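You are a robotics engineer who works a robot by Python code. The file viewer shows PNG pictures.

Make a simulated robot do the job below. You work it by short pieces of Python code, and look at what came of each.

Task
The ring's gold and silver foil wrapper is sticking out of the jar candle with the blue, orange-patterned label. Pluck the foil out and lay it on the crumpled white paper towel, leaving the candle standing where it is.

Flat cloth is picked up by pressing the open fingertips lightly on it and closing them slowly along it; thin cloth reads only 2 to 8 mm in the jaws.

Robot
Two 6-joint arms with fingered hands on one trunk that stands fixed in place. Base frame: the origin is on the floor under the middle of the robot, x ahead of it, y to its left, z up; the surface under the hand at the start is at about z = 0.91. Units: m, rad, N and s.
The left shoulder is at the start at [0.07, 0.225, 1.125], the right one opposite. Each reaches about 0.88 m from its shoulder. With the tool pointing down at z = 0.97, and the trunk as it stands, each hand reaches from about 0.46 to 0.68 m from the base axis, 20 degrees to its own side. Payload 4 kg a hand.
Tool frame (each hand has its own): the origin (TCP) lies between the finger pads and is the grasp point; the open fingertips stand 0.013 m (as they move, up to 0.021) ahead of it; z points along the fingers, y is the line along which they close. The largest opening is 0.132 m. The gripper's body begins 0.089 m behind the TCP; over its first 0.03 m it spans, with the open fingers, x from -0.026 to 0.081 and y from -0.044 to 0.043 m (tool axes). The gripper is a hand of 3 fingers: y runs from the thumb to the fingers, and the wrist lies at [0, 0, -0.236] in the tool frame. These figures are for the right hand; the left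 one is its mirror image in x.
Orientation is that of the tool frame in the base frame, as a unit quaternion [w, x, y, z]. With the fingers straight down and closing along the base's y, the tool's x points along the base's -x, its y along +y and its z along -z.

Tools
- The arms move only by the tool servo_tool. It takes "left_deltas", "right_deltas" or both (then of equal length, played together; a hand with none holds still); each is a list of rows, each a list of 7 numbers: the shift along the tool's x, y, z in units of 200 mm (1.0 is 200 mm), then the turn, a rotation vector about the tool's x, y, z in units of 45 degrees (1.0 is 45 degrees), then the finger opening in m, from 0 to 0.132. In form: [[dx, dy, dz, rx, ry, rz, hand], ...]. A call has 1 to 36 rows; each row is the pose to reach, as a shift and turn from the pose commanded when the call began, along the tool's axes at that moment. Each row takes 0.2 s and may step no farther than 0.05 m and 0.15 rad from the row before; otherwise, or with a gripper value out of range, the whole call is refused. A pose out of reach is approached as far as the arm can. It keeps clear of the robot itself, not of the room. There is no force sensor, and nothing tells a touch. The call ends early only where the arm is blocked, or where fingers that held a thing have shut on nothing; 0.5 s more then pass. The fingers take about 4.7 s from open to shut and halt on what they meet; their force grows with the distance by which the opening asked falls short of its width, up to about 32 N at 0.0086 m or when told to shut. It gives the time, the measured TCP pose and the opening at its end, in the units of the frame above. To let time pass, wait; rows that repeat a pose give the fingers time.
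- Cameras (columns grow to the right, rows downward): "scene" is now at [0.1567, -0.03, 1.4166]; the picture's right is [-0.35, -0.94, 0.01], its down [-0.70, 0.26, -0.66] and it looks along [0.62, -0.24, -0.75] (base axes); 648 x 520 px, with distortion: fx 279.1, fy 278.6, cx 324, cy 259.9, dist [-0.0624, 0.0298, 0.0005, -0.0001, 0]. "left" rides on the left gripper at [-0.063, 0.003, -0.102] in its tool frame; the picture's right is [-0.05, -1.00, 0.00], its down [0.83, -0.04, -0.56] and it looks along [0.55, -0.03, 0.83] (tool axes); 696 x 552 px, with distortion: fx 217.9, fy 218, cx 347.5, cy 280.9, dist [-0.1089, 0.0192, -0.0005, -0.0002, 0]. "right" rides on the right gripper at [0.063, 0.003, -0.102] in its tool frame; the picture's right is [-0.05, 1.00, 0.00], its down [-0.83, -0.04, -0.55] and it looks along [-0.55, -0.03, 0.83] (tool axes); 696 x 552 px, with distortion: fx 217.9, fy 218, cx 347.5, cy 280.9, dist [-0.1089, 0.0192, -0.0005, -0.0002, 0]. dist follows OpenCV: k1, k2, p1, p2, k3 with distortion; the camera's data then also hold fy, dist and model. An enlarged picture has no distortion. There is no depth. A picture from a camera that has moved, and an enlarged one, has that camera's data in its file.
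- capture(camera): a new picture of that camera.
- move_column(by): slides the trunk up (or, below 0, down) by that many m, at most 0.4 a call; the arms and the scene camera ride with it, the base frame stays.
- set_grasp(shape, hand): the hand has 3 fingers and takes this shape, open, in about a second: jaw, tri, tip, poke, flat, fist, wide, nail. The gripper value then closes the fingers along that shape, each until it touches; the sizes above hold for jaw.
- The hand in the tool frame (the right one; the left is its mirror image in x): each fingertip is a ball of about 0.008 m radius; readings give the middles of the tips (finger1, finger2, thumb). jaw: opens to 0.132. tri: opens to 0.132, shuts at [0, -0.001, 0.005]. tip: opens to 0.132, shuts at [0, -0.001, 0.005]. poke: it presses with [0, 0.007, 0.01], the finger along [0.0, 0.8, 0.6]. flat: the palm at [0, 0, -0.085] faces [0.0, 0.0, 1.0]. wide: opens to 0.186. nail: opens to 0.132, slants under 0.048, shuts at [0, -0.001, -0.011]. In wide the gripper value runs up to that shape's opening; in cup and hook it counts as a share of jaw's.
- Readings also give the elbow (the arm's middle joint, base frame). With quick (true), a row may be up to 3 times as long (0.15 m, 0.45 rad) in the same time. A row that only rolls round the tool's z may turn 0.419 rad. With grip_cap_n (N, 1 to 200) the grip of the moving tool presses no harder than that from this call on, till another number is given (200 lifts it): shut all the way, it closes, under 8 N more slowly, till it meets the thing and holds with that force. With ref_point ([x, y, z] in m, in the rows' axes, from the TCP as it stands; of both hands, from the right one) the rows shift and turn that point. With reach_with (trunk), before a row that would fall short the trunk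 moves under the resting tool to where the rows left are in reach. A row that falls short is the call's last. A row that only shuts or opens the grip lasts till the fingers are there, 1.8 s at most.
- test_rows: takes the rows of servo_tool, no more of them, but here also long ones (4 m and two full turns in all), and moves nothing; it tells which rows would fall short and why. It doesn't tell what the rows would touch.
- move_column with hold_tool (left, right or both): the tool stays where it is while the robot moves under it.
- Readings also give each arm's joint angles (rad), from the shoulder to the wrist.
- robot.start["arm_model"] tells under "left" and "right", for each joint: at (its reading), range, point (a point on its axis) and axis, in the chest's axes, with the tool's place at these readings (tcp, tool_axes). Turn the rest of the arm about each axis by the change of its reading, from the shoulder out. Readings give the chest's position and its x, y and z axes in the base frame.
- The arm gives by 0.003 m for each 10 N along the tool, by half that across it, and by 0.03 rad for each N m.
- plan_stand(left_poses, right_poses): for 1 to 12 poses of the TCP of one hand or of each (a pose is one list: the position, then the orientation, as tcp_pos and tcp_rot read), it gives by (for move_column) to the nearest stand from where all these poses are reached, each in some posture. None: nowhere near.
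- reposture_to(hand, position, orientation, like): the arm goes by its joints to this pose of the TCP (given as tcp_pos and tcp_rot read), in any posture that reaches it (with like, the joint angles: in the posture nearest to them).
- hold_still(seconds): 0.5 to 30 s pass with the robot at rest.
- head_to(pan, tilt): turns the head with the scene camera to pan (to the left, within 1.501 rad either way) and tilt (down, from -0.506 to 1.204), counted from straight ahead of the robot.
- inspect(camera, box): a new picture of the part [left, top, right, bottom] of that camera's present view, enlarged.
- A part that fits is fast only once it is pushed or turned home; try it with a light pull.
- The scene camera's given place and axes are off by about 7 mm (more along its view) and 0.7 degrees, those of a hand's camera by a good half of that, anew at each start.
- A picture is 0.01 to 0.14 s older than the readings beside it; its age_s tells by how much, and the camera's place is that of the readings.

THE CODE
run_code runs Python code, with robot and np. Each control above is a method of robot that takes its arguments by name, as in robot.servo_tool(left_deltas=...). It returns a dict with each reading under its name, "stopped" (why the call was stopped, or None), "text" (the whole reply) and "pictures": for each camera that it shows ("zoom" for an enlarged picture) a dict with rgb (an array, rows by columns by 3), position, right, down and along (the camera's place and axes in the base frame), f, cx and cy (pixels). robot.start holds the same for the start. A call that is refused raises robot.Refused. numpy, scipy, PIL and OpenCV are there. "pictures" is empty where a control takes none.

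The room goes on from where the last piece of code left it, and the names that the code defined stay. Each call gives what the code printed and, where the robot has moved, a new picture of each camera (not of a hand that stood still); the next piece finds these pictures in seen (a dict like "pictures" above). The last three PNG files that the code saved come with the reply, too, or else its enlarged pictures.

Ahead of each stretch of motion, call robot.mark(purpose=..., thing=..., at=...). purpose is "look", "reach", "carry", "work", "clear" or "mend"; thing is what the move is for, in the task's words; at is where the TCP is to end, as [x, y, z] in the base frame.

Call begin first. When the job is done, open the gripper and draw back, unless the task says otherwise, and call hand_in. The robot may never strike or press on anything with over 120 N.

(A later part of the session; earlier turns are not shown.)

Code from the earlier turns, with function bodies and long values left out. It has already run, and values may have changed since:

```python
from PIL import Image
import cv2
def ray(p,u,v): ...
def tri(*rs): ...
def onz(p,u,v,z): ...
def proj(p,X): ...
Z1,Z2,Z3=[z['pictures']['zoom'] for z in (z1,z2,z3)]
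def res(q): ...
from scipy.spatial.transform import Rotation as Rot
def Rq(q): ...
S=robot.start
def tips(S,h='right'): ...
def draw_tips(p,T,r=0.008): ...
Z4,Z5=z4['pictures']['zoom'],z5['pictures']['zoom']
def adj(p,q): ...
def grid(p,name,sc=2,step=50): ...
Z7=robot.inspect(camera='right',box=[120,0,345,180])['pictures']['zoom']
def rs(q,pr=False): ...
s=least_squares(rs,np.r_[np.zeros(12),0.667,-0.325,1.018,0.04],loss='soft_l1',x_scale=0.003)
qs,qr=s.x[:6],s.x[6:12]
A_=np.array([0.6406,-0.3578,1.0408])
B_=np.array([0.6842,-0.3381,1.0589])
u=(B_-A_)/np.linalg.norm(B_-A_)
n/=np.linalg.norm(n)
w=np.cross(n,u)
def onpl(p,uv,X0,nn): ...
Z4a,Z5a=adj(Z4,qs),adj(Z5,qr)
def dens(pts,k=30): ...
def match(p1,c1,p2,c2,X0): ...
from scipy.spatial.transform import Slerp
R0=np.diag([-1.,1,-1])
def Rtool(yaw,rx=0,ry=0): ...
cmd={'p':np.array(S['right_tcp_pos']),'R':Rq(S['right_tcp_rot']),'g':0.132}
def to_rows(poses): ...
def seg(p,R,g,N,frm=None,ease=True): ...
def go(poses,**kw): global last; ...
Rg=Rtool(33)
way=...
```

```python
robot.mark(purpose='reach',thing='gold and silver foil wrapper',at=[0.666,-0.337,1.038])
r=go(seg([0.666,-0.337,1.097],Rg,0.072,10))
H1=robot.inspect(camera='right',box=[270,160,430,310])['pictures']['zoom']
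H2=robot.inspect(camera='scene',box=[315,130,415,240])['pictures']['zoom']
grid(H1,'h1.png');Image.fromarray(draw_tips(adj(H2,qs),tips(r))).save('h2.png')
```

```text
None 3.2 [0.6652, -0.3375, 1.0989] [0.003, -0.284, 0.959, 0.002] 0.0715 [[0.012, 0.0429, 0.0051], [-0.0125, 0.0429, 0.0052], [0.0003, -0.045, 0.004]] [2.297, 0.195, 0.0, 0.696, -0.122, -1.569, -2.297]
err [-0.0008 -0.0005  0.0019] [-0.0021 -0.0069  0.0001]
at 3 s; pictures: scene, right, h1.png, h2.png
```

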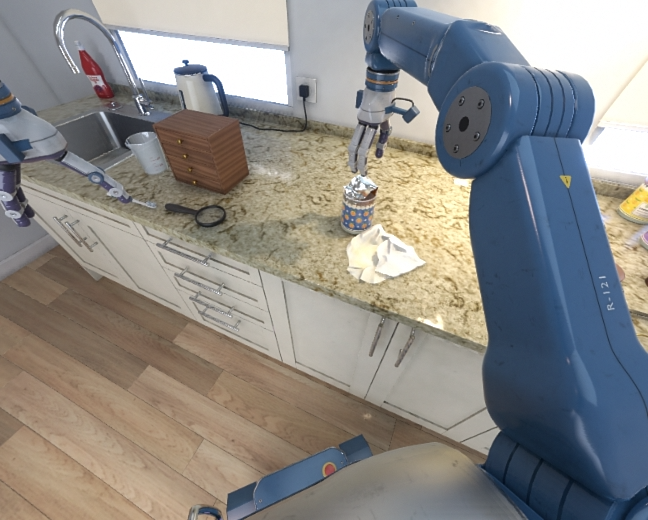

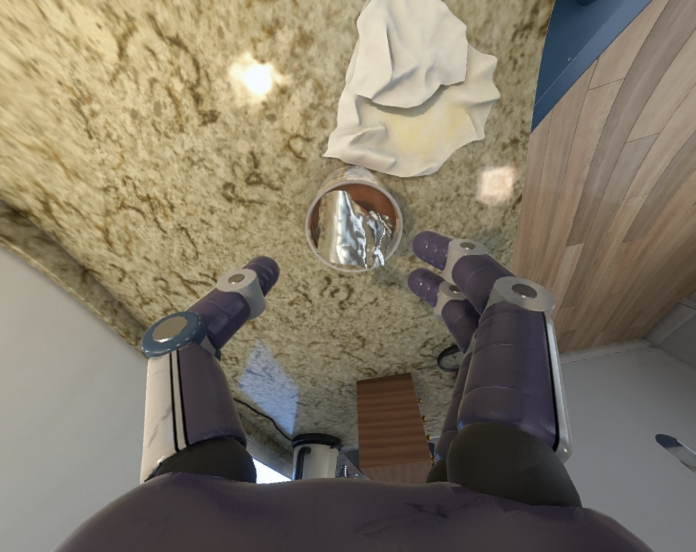

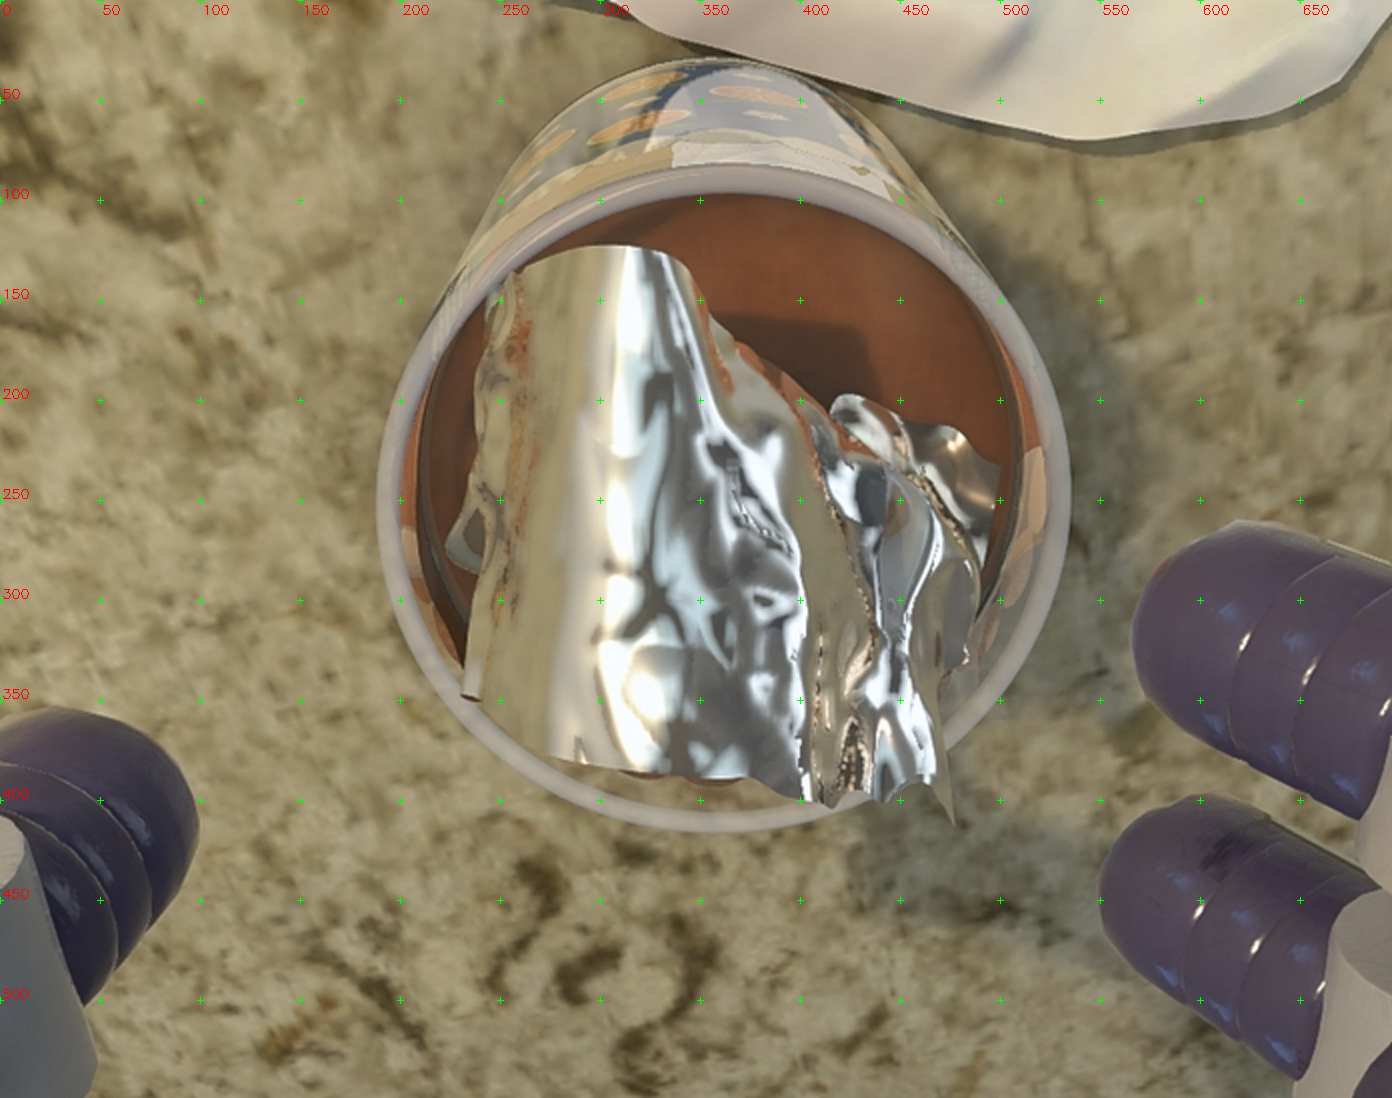

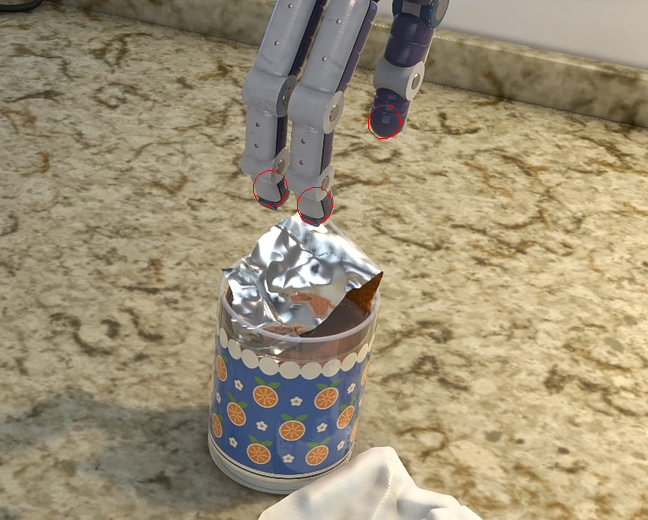

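```python
Rs0=Rq(S['right_tcp_rot'])
def adjr(p,rd):
    M=Rq(rd['right_tcp_rot'])@Rs0.T
    return adj(p,np.r_[M@qr[:3],M@qr[3:]])
H1a=adjr(H1,r)
pts={'A':A_,'B':B_,'C':[0.6807,-0.286,1.034],'D':[0.6813,-0.2979,1.0372],'E':[0.6529,-0.3205,1.0031],'F':[0.6684,-0.2882,1.0106],'G':[0.6462,-0.3045,0.9988],'H':[0.6756,-0.3211,1.0604]}
for k,X in pts.items():print(k,proj(H1a,np.array(X)))
print([np.linalg.norm(onz(H1a,*uv,1.0175)[:2]-s.x[12:14]).round(4) for uv in[(370,90),(195,250),(528,250),(360,408)]])
print('near gold');match(Z4a,[(538,262),(530,280),(520,302),(512,322),(505,340),(498,355)],H1a,[(305,123),(280,126),(260,135),(245,150),(237,195),(240,230),(223,270)],A_)
print('far gold');match(Z5a,[(265,487),(290,484),(325,478),(350,479),(375,468),(395,455)],H1a,[(295,383),(272,378),(255,365),(240,351),(231,347),(235,310),(240,285),(223,270)],A_)
print('far silver');match(Z5a,[(280,462),(320,438),(395,430),(460,425),(490,410),(524,404)],H1a,[(295,383),(340,388),(375,389),(400,399),(415,403),(432,395),(442,401),(460,391),(478,412)],A_)
```

```text
A [[303.4049 109.9162]]
B [[282.4775 372.8124]]
C [[477.7832 406.1004]]
D [[438.7798 393.7585]]
E [[413.9374 204.4545]]
F [[484.9659 323.5706]]
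G [[477.8562 208.1725]]
H [[374.0403 381.0065]]
[np.float64(0.0395), np.float64(0.0408), np.float64(0.0409), np.float64(0.0417)]
near gold
(538, 262) [280. 126.] [ 0.6465 -0.3606  1.0332] unw [ 0.0012 -0.005   0.0086] 0.0008
(530, 280) [280. 126.] [ 0.6475 -0.3604  1.0286] unw [ 0.0006 -0.0052  0.0133] 0.0007
(520, 302) [280. 126.] [ 0.6488 -0.3601  1.0229] unw [-0.0002 -0.0054  0.0191] 0.0006
(512, 322) [280. 126.] [ 0.6499 -0.3598  1.0177] unw [-0.001  -0.0057  0.0243] 0.0006
(505, 340) [280. 126.] [ 0.6509 -0.3596  1.013 ] unw [-0.0018 -0.0059  0.0291] 0.0006
(498, 355) [280. 126.] [ 0.6518 -0.3594  1.0089] unw [-0.0023 -0.0061  0.0332] 0.0005
far gold
(265, 487) [231. 347.] [ 0.6938 -0.3477  1.0401] unw [ 0.049  -0.0127  0.0193] 0.0001
(290, 484) [231. 345.] [ 0.6964 -0.3472  1.0339] unw [ 0.0492 -0.0133  0.026 ] 0.0
(325, 478) [232. 341.] [ 0.7003 -0.3464  1.0242] unw [ 0.0494 -0.0142  0.0364] 0.0001
(350, 479) [232. 342.] [ 0.7039 -0.3455  1.0179] unw [ 0.0505 -0.0149  0.0436] 0.0001
(375, 468) [232. 333.] [ 0.7063 -0.3453  1.0082] unw [ 0.0493 -0.0157  0.0535] 0.0
(395, 455) [234. 324.] [ 0.7079 -0.3454  0.9989] unw [ 0.0473 -0.0164  0.0627] 0.0001
far silver
(280, 462) [350. 388.] [ 0.6772 -0.3259  1.0651] unw [ 0.0521  0.014  -0.0063] 0.0
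(320, 438) [415. 403.] [ 0.6712 -0.3149  1.0704] unw [ 0.0531  0.0266 -0.0116] 0.0
(395, 430) [419. 401.] [ 0.6755 -0.3098  1.0591] unw [0.0547 0.0294 0.0012] 0.0
(460, 425) [421. 400.] [ 0.6801 -0.3049  1.0478] unw [0.0565 0.0319 0.0139] 0.0
(490, 410) [443. 400.] [ 0.6784 -0.2998  1.0463] unw [0.0564 0.0373 0.0155] 0.0
(524, 404) [446. 399.] [ 0.6804 -0.2966  1.0398] unw [0.0571 0.0394 0.0227] 0.0001
at 3 s; pictures: none, as the robot has not moved
```

```python
r=go(seg([0.6672,-0.3362,1.037],Rg,0.052,6))
H3=robot.inspect(camera='right',box=[255,165,455,345])['pictures']['zoom']
H4=robot.inspect(camera='scene',box=[320,150,410,240])['pictures']['zoom']
Image.fromarray(H3['rgb']).save('h3.png');Image.fromarray(H4['rgb']).save('h4.png')
print(tips(r))
```

```text
None 4.9 [0.6658, -0.337, 1.0387] [0.004, -0.284, 0.959, 0.0] 0.0523 [[0.0119, 0.0342, 0.0049], [-0.0121, 0.0338, 0.0053], [0.0006, -0.0347, 0.0041]] [2.299, 0.206, 0.0, 0.892, -0.133, -1.372, -2.279]
err [-0.0014 -0.0008  0.0017] [ 0.0023 -0.0077  0.0001]
[[ 0.6372 -0.3148  1.0336]
 [ 0.6576 -0.302   1.0334]
 [ 0.6842 -0.3664  1.0347]]
at 5 s; pictures: scene, right, h3.png, h4.png
```

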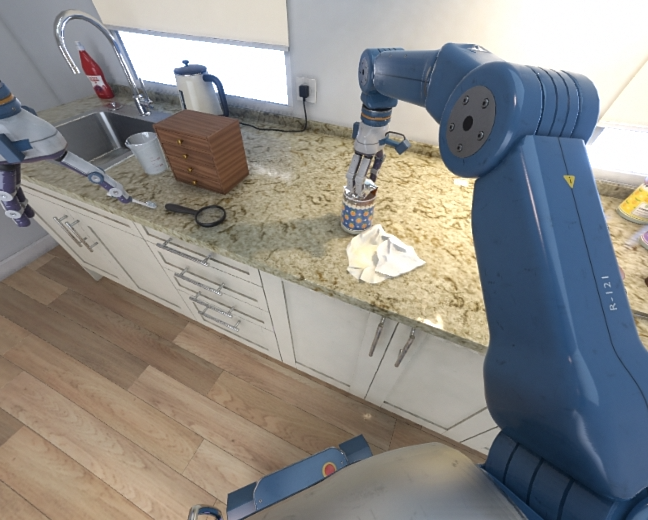

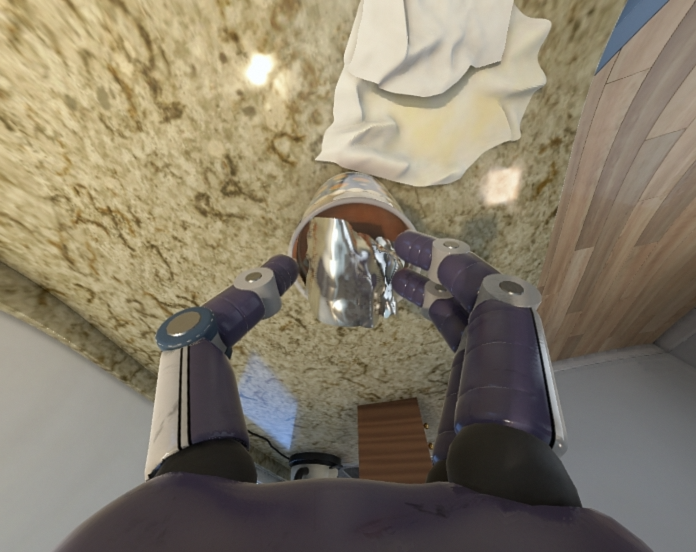

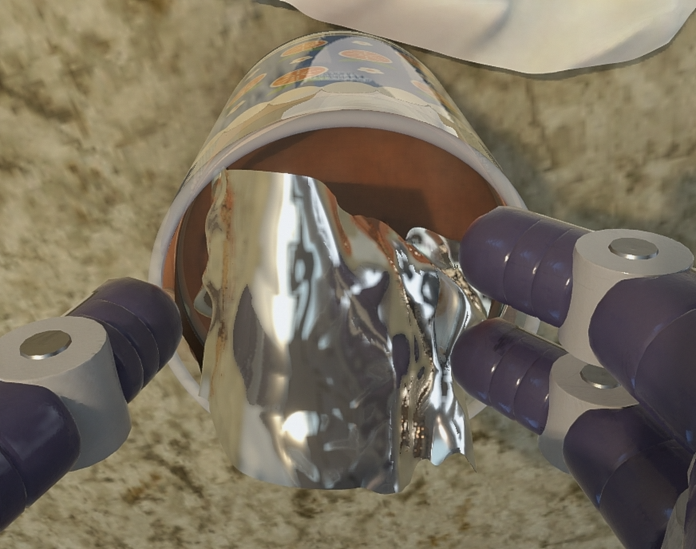

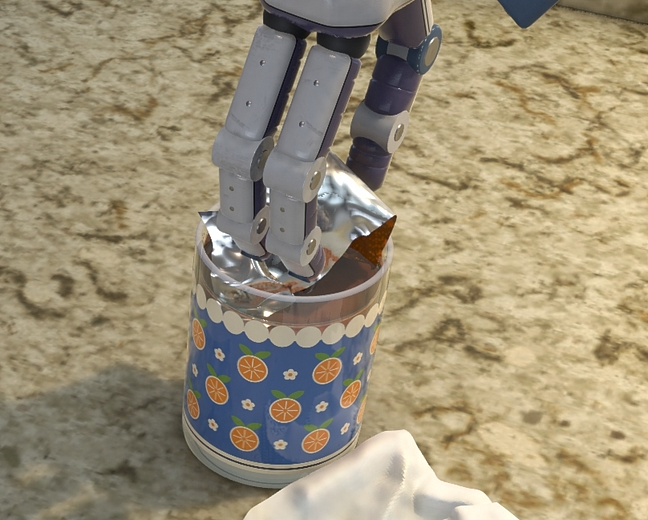

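```python
r=go([(cmd['p'],cmd['R'],0.0)],grip_cap_n=5)
H3=robot.inspect(camera='right',box=[255,165,455,345])['pictures']['zoom']
H4=robot.inspect(camera='scene',box=[320,150,410,240])['pictures']['zoom']
Image.fromarray(H3['rgb']).save('h3.png');Image.fromarray(H4['rgb']).save('h4.png')
print(r['text'])
```

```text
None 8.0 [0.6661, -0.3368, 1.0386] [0.002, -0.284, 0.959, 0.0] 0.0002 [[0.0117, 0.0056, 0.0061], [-0.0122, 0.0048, 0.0057], [-0.0004, -0.0061, 0.0047]] [2.297, 0.206, 0.0, 0.892, -0.133, -1.374, -2.279]
err [-0.0011 -0.0006  0.0016] [ 0.0011 -0.0038  0.0001]
time: 8.0
left_tcp_pos: [0.669, 0.2235, 1.122]
left_tcp_rot: [0.015, 0.0, 1.0, 0.0]
left_opening: 0.1317
left_shape: jaw
left_fingertips: [[-0.0115, 0.0735, 0.0057], [0.0119, 0.0742, 0.005], [0.0001, -0.075, 0.0035]]
left_joint angles: [2.361, 0.0, 0.0, 0.768, 0.0, -1.543, 1.571]
left_elbow: [0.3172, 0.2273, 1.3335]
right_tcp_pos: [0.6661, -0.3368, 1.0386]
right_tcp_rot: [0.002, -0.284, 0.959, 0.0]
right_opening: 0.0002
right_shape: jaw
right_fingertips: [[0.0117, 0.0056, 0.0061], [-0.0122, 0.0048, 0.0057], [-0.0004, -0.0061, 0.0047]]
right_joint angles: [2.297, 0.206, 0.0, 0.892, -0.133, -1.374, -2.279]
right_elbow: [0.328, -0.2904, 1.314]
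right joints allow a turn about the tool's z of: [5.236, -0.698]
trunk travel left (down, up): [-0.658, 0.182]
chest position: [0.0213, 0.0009, 1.1248]
chest axes: [[0.9998, 0.0, -0.0193], [0.0, 1.0, 0.0], [0.0193, 0.0, 0.9998]]
head pan, tilt: [-0.361, 0.826]
at 8 s; pictures: scene, right, h3.png, h4.png
```

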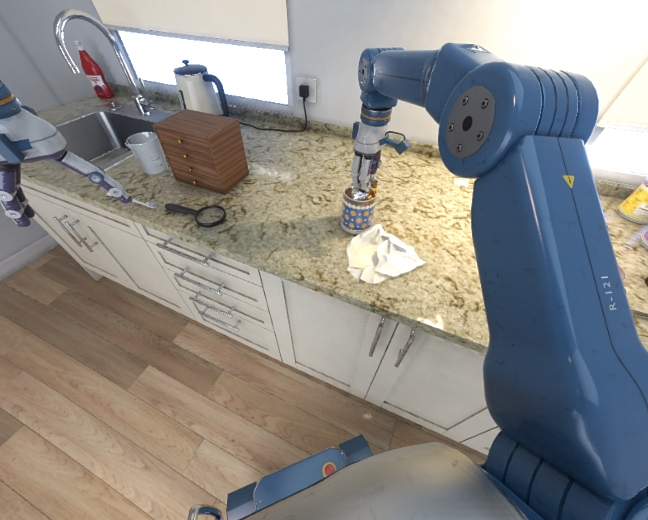

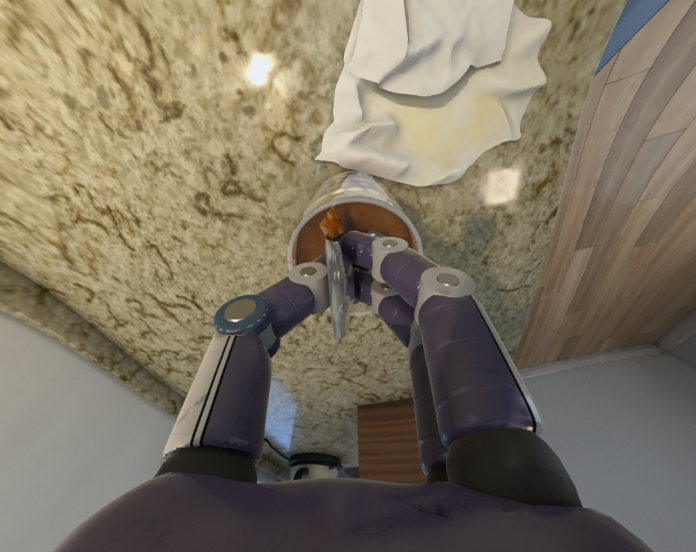

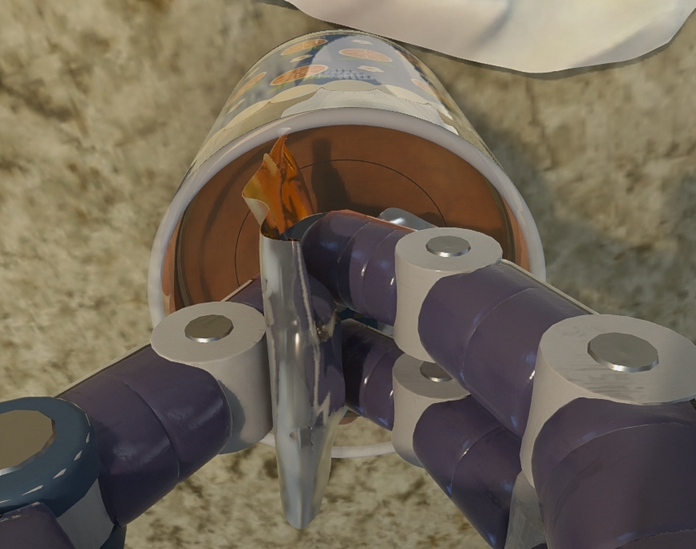

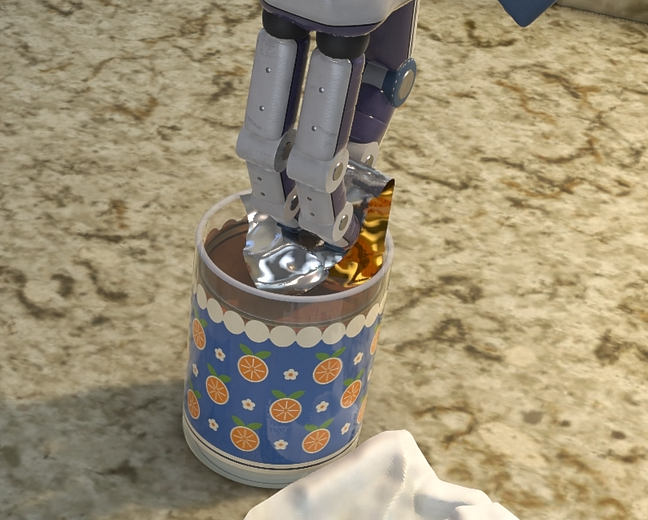

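```python
robot.mark(purpose='carry',thing='gold and silver foil wrapper',at=[0.667,-0.336,1.10])
rgrip=r
r=go(seg([0.6672,-0.3362,1.102],Rg,0.0,7))
H5=robot.inspect(camera='right',box=[255,165,455,345])['pictures']['zoom']
H6=robot.inspect(camera='scene',box=[315,135,415,240])['pictures']['zoom']
H7=robot.inspect(camera='right',box=[300,0,520,185])['pictures']['zoom']
Image.fromarray(H5['rgb']).save('h5.png');grid(H6,'h6.png');grid(H7,'h7.png')
rlift=r
```

```text
None 9.7 [0.6664, -0.3347, 1.1017] [0.0, -0.285, 0.958, -0.001] 0.0002 [[0.0117, 0.0056, 0.0061], [-0.0122, 0.0048, 0.0057], [-0.0004, -0.0061, 0.0047]] [2.293, 0.188, 0.0, 0.684, -0.122, -1.581, -2.293]
err [-0.0008  0.0015 -0.0003] [ 0.0019  0.0006 -0.0024]
at 10 s; pictures: scene, right, h5.png, h6.png, h7.png
```

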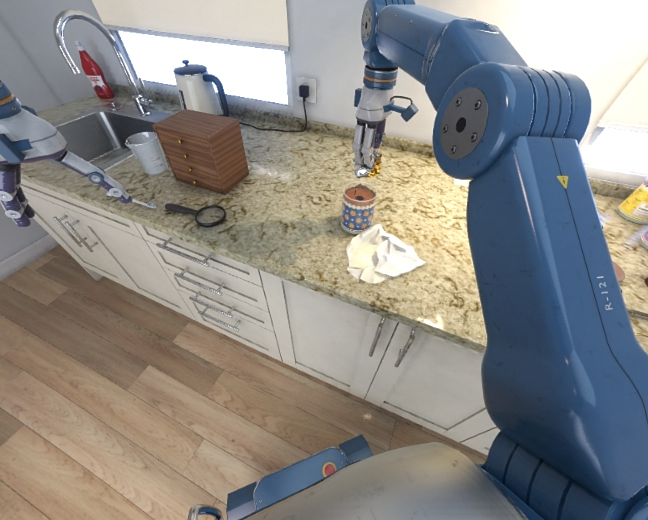

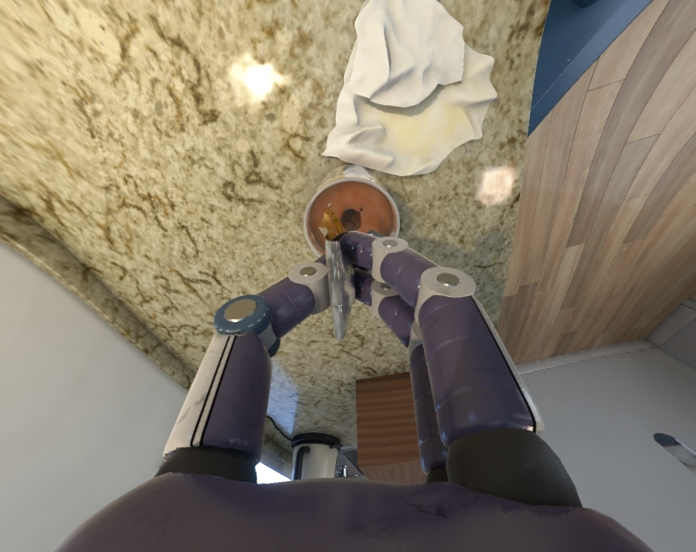

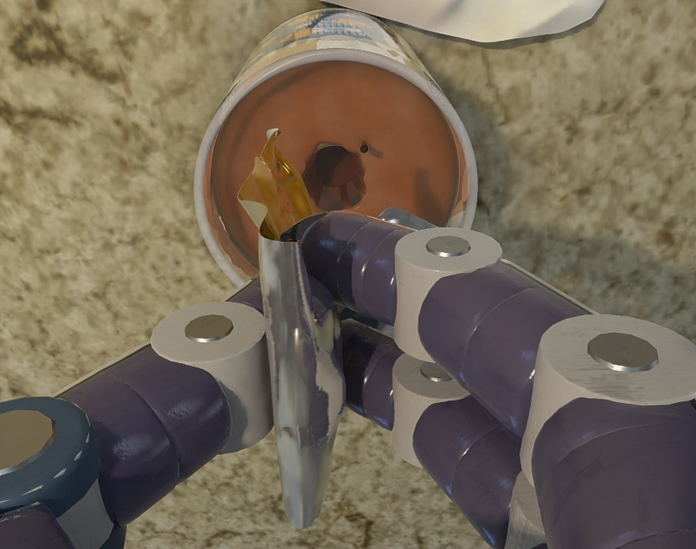

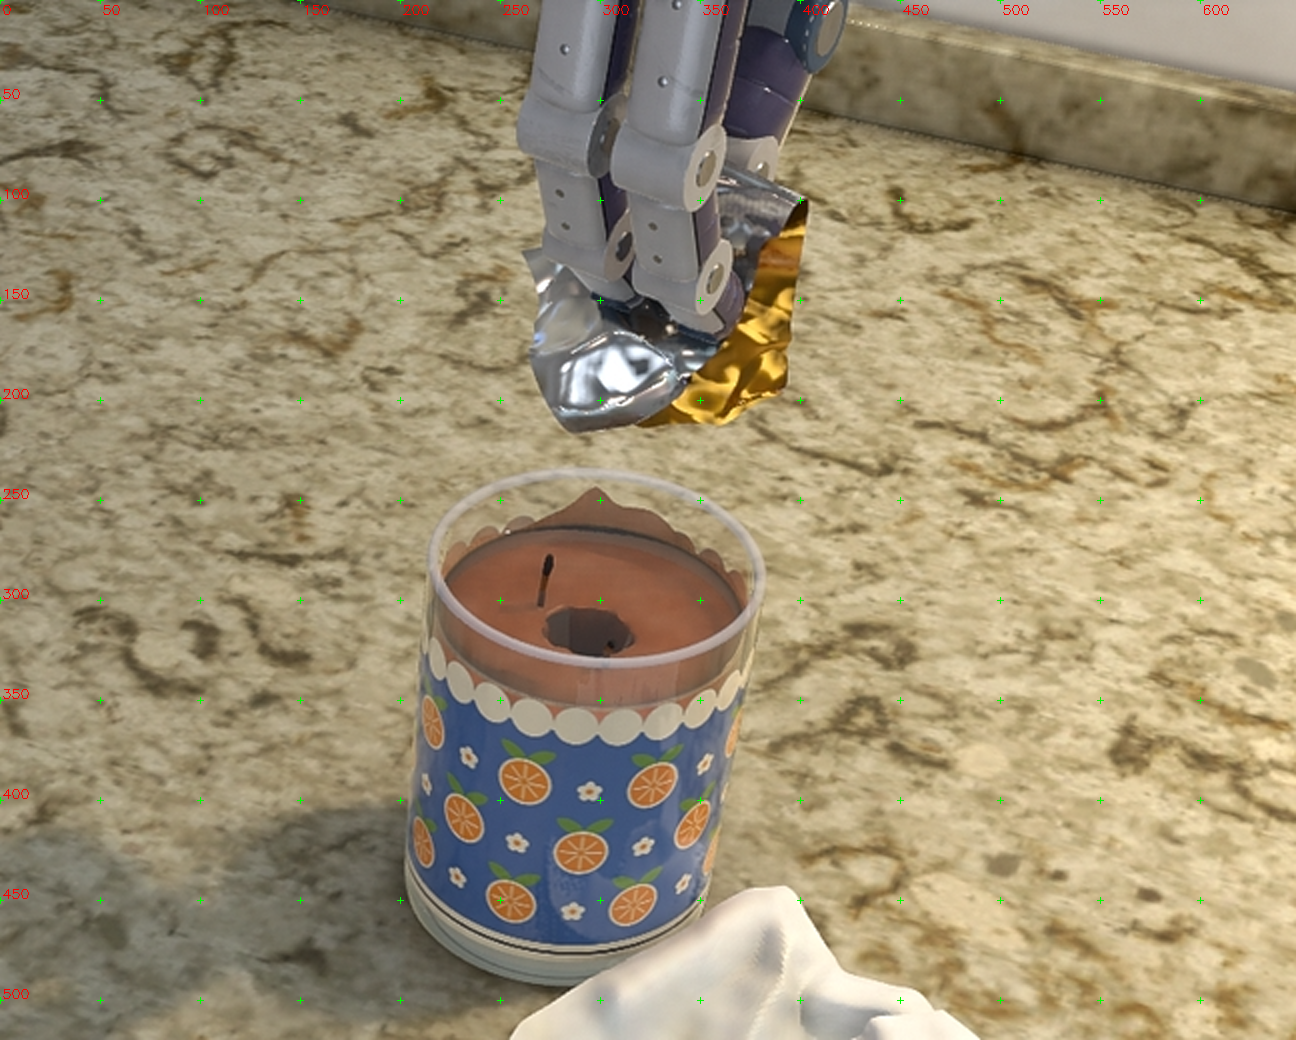

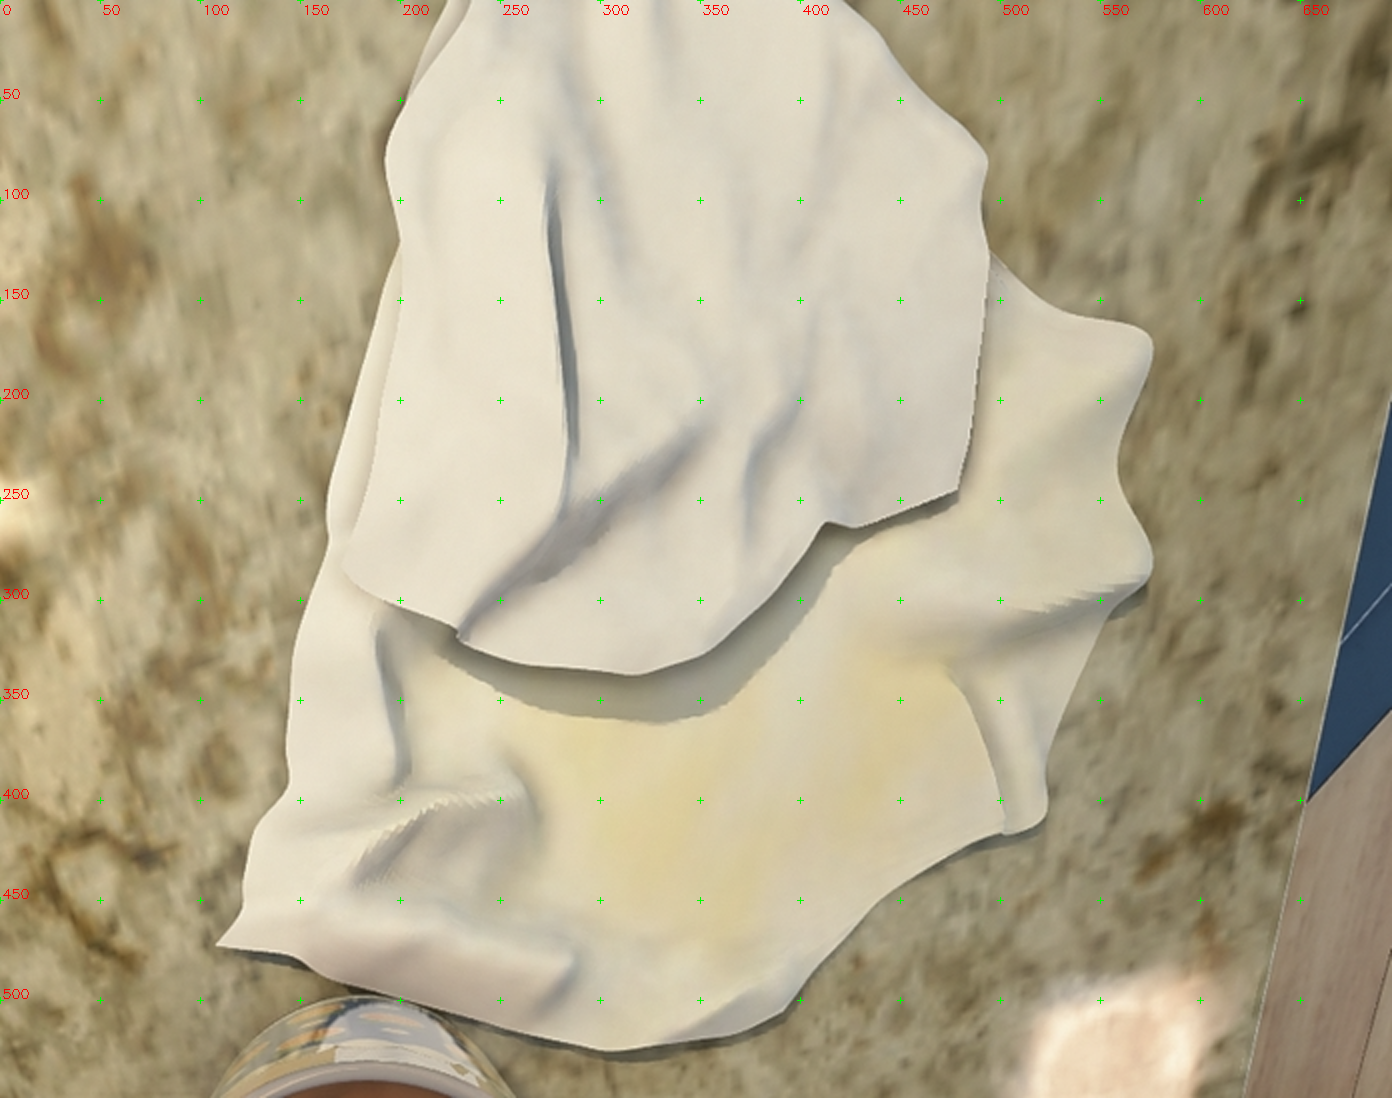

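```python
H5a,H6a,H7a=adjr(H5,rlift),adj(H6,qs),adjr(H7,rlift);Z3a,Z7a=adj(Z3,qs),adj(Z7,qr)
Rl,pl=Rq(rlift['right_tcp_rot']),np.array(rlift['right_tcp_pos'])
for nm,a1,a2 in(('ridge near',(403,98),(275,238)),('gold corner',(392,193),(274,130)),('gold corner2',(392,193),(257,158)),('gold low',(360,212),(274,130)),('silver corner',(286,216),(392,208))):
    X,e=tri(ray(H6a,*a1),ray(H5a,*a2));print(nm,X,Rl.T@(X-pl),e)
for nm,obs in {'t2':((Z3a,319,418),(Z7a,456,76),(H7a,478,245)),'t3':((Z3a,333,381),(Z7a,409,153),(H7a,412,261)),'t4':((Z3a,228,403),(Z7a,614,201),(H7a,503,416)),
  't5':((Z3a,370,305),(H7a,229,317)),'t5b':((Z7a,315,338),(H7a,229,317)),'t5c':((Z3a,365,311),(Z7a,315,338),(H7a,229,317)),'t6':((Z3a,329,337),(Z7a,390,292),(H7a,318,337)),'t7':((Z3a,327,352),(Z7a,407,255),(H7a,352,326))}.items():
    print(nm,tri(*[ray(*o) for o in obs]))
out=[(330,261),(300,272),(270,290),(245,305),(222,345),(230,385),(226,413),(262,447),(310,462),(345,455),(378,441),(440,420),(497,391),(470,372),(445,335),(390,303),(357,290)]
poly=np.array([onz(Z3a,*uv,0.918)[:2] for uv in out],np.float32)
M=cv2.moments(poly);print('centroid',M['m10']/M['m00'],M['m01']/M['m00'])
best=max(((cv2.pointPolygonTest(poly,(float(x),float(y)),True),x,y) for x in np.arange(.48,.6,.002) for y in np.arange(-.38,-.28,.002)));print(best)
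# top view
xs=np.arange(0.72,0.42,-0.0004);ys=np.arange(-0.19,-0.47,-0.0004)
G=np.stack(np.meshgrid(xs,ys,indexing='ij'),-1).reshape(-1,2)
uv=proj(Z3a,np.c_[G,np.full(len(G),0.92)]).reshape(len(xs),len(ys),2).astype(np.float32)
im=cv2.remap(Z3['rgb'],uv[...,0],uv[...,1],cv2.INTER_LINEAR)
for x in np.arange(.44,.72,.02):
    for y in np.arange(-.46,-.19,.02):
        cv2.drawMarker(im,(int((-0.19-y)/.0004),int((.72-x)/.0004)),(0,160,0),0,5)
    cv2.putText(im,'%.2f'%x,(0,int((.72-x)/.0004)),0,.4,(255,0,0))
for y in np.arange(-.46,-.19,.02):cv2.putText(im,'%.2f'%y,(int((-0.19-y)/.0004)-20,12),0,.4,(255,0,0))
Image.fromarray(im).save('top.png')
```

```text
ridge near [ 0.644  -0.3532  1.1235] [ 0.0289 -0.0033 -0.0218] [0.0009, 0.0009]
gold corner [ 0.6443 -0.3568  1.0755] [ 0.0306 -0.0064  0.0262] [0.0005, 0.0005]
gold corner2 [ 0.6503 -0.3585  1.0727] [ 0.0265 -0.0111  0.029 ] [0.0025, 0.0025]
gold low [ 0.6519 -0.3519  1.0599] [ 0.0215 -0.0064  0.0418] [0.0047, 0.0047]
silver corner [ 0.6562 -0.3171  1.0599] [-0.0011  0.0204  0.0418] [0.0078, 0.0078]
t2 (array([ 0.4981, -0.293 ,  0.9177]), [0.0004, 0.0002, 0.0005])
t3 (array([ 0.5178, -0.3132,  0.9269]), [0.0001, 0.0001, 0.0001])
t4 (array([ 0.5312, -0.2402,  0.9185]), [0.0001, 0.0003, 0.0002])
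t5 (array([ 0.5674, -0.3663,  0.9376]), [0.0017, 0.0017])
t5b (array([ 0.5678, -0.365 ,  0.937 ]), [0.0005, 0.0005])
t5c (array([ 0.5671, -0.3656,  0.9328]), [0.0009, 0.0014, 0.0008])
t6 (array([ 0.5544, -0.3306,  0.93  ]), [0.0016, 0.0016, 0.0003])
t7 (array([ 0.5437, -0.3217,  0.928 ]), [0.0007, 0.0009, 0.0011])
centroid 0.5401723866058606 -0.33028362485730955
(0.07657933167037335, np.float64(0.544), np.float64(-0.32799999999999996))
at 10 s; pictures: top.png
```

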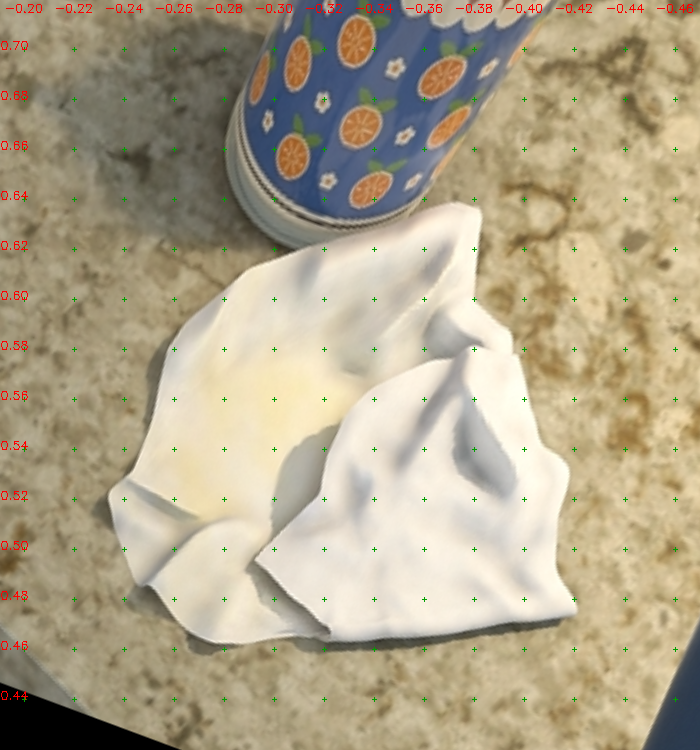

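```python
tgt=np.array([0.537,-0.334,0.963])
robot.mark(purpose='carry',thing='gold and silver foil wrapper, to the crumpled white paper towel',at=[float(x) for x in tgt])
Pb=[cmd['p'].copy(),np.array([0.57,-0.335,1.102]),np.array([0.537,-0.334,1.09]),tgt]
poses=[];N=14
for i in range(1,N+1):
    t=i/N;e=t*t*(3-2*t)
    poses.append(((1-e)**3*Pb[0]+3*(1-e)**2*e*Pb[1]+3*(1-e)*e*e*Pb[2]+e**3*Pb[3],Rg,0.0))
r=go(poses)
H8=robot.inspect(camera='right',box=[255,165,455,345])['pictures']['zoom']
H9=robot.inspect(camera='scene',box=[325,190,440,290])['pictures']['zoom']
Image.fromarray(H8['rgb']).save('h8.png');Image.fromarray(H9['rgb']).save('h9.png')
```

```text
None 13.5 [0.5369, -0.3331, 0.9628] [0.004, -0.284, 0.959, -0.001] 0.0002 [[0.0117, 0.0056, 0.0061], [-0.0122, 0.0048, 0.0057], [-0.0004, -0.0061, 0.0047]] [2.646, 0.365, 0.0, 1.719, -0.401, -0.909, -2.08]
err [-0.0001  0.0009 -0.0002] [ 0.0042 -0.0071  0.0001]
at 14 s; pictures: scene, right, h8.png, h9.png
```

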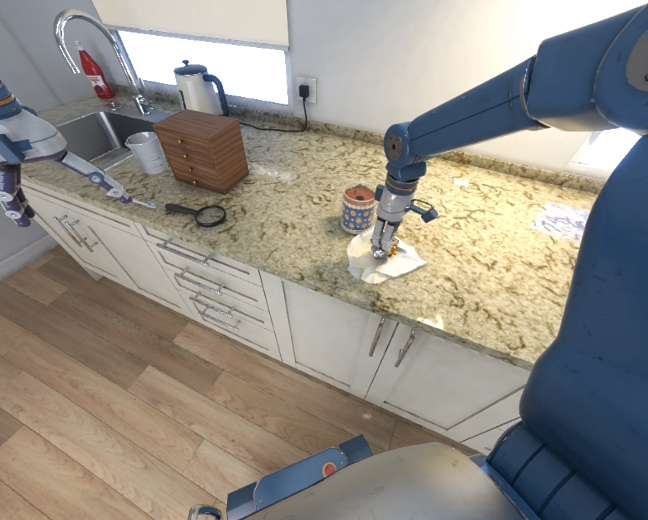

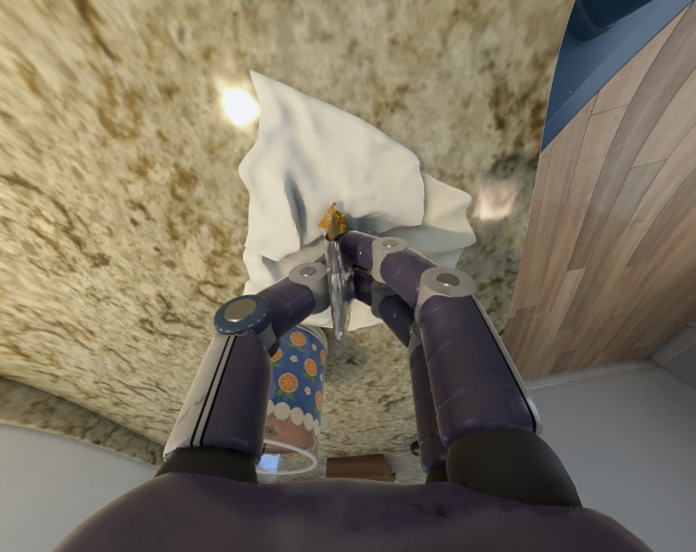

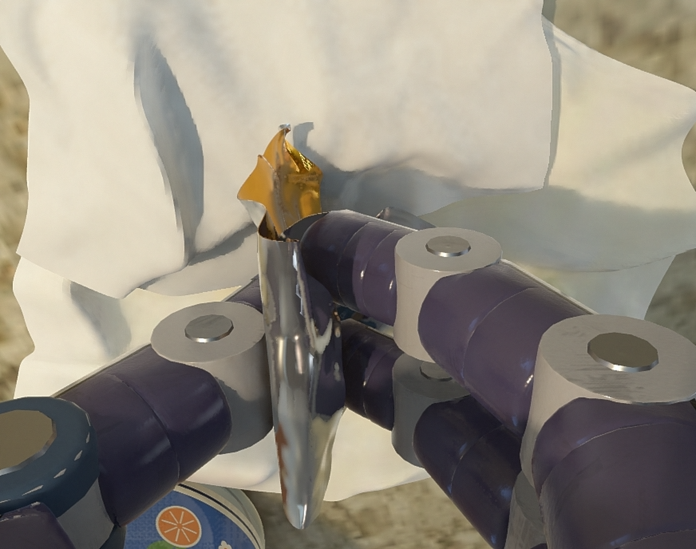

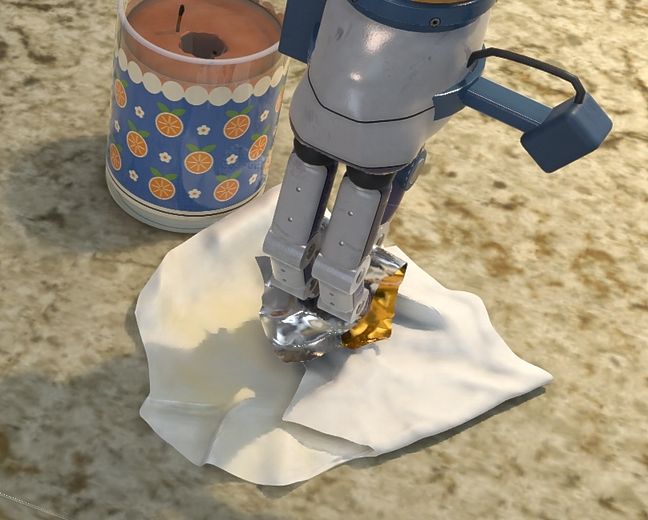

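```python
robot.mark(purpose='clear',thing='gold and silver foil wrapper',at=[0.537,-0.334,1.10])
r=go([(cmd['p'],cmd['R'],0.075)])
H8=robot.inspect(camera='right',box=[235,150,475,350])['pictures']['zoom']
H9=robot.inspect(camera='scene',box=[325,190,440,290])['pictures']['zoom']
Image.fromarray(H8['rgb']).save('h8.png');Image.fromarray(H9['rgb']).save('h9.png')
```

```text
None 14.7 [0.537, -0.3331, 0.9628] [0.004, -0.284, 0.959, -0.001] 0.0745 [[0.0117, 0.0447, 0.0049], [-0.0121, 0.0453, 0.0046], [-0.0002, -0.0466, 0.0041]] [2.646, 0.365, 0.0, 1.719, -0.401, -0.909, -2.08]
err [ 0.      0.0009 -0.0002] [ 0.0042 -0.0071  0.0001]
at 16 s; pictures: scene, right, h8.png, h9.png
```

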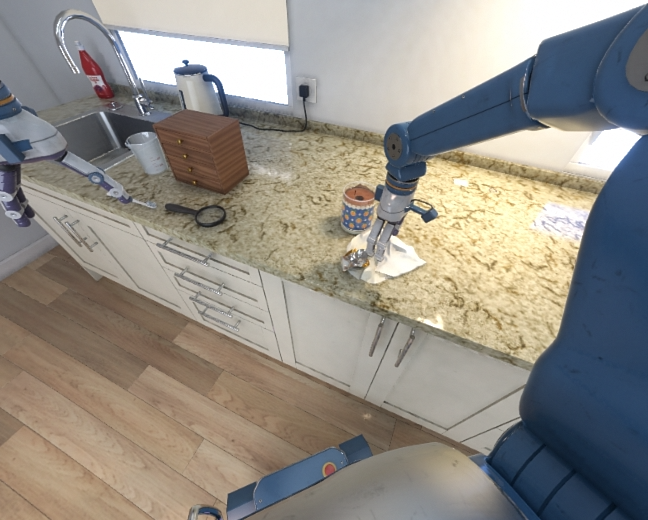

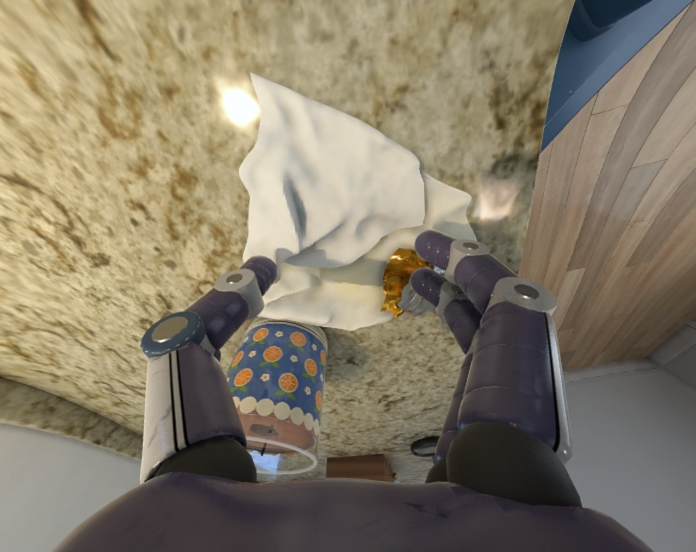

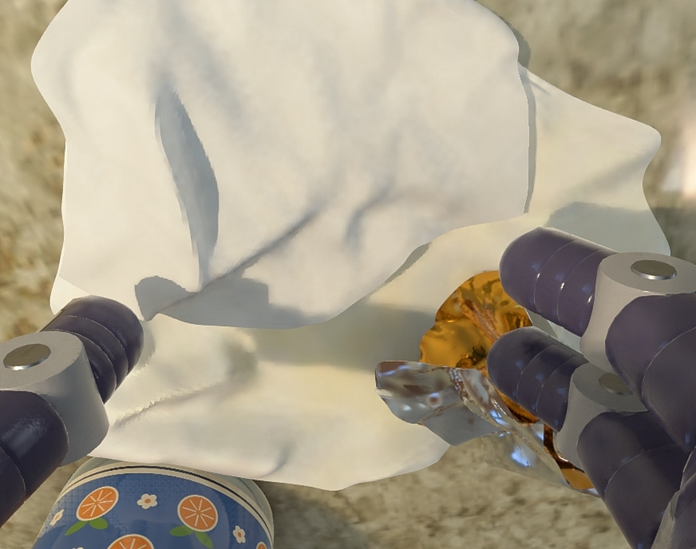

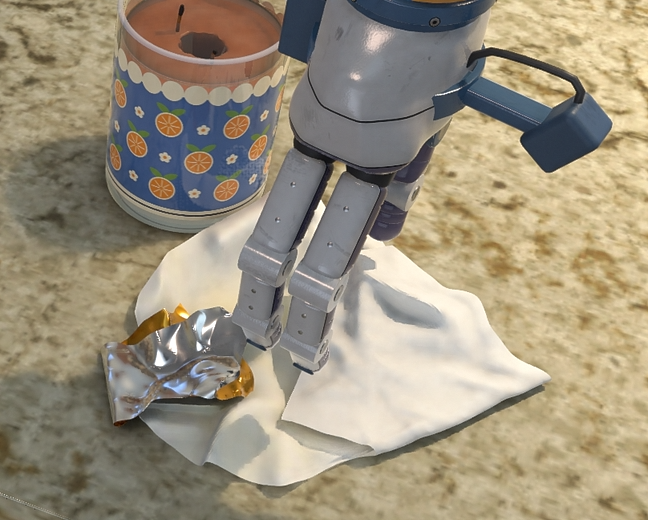

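```python
rrel=r
J1=robot.inspect(camera='scene',box=[332,238,382,282])['pictures']['zoom']
J2=robot.inspect(camera='right',box=[355,225,475,335])['pictures']['zoom']
J3=robot.inspect(camera='left',box=[560,235,690,330])['pictures']['zoom']
grid(J1,'j1.png');grid(J2,'j2.png');grid(J3,'j3.png')
```

```text
at 16 s; pictures: j1.png, j2.png, j3.png
```

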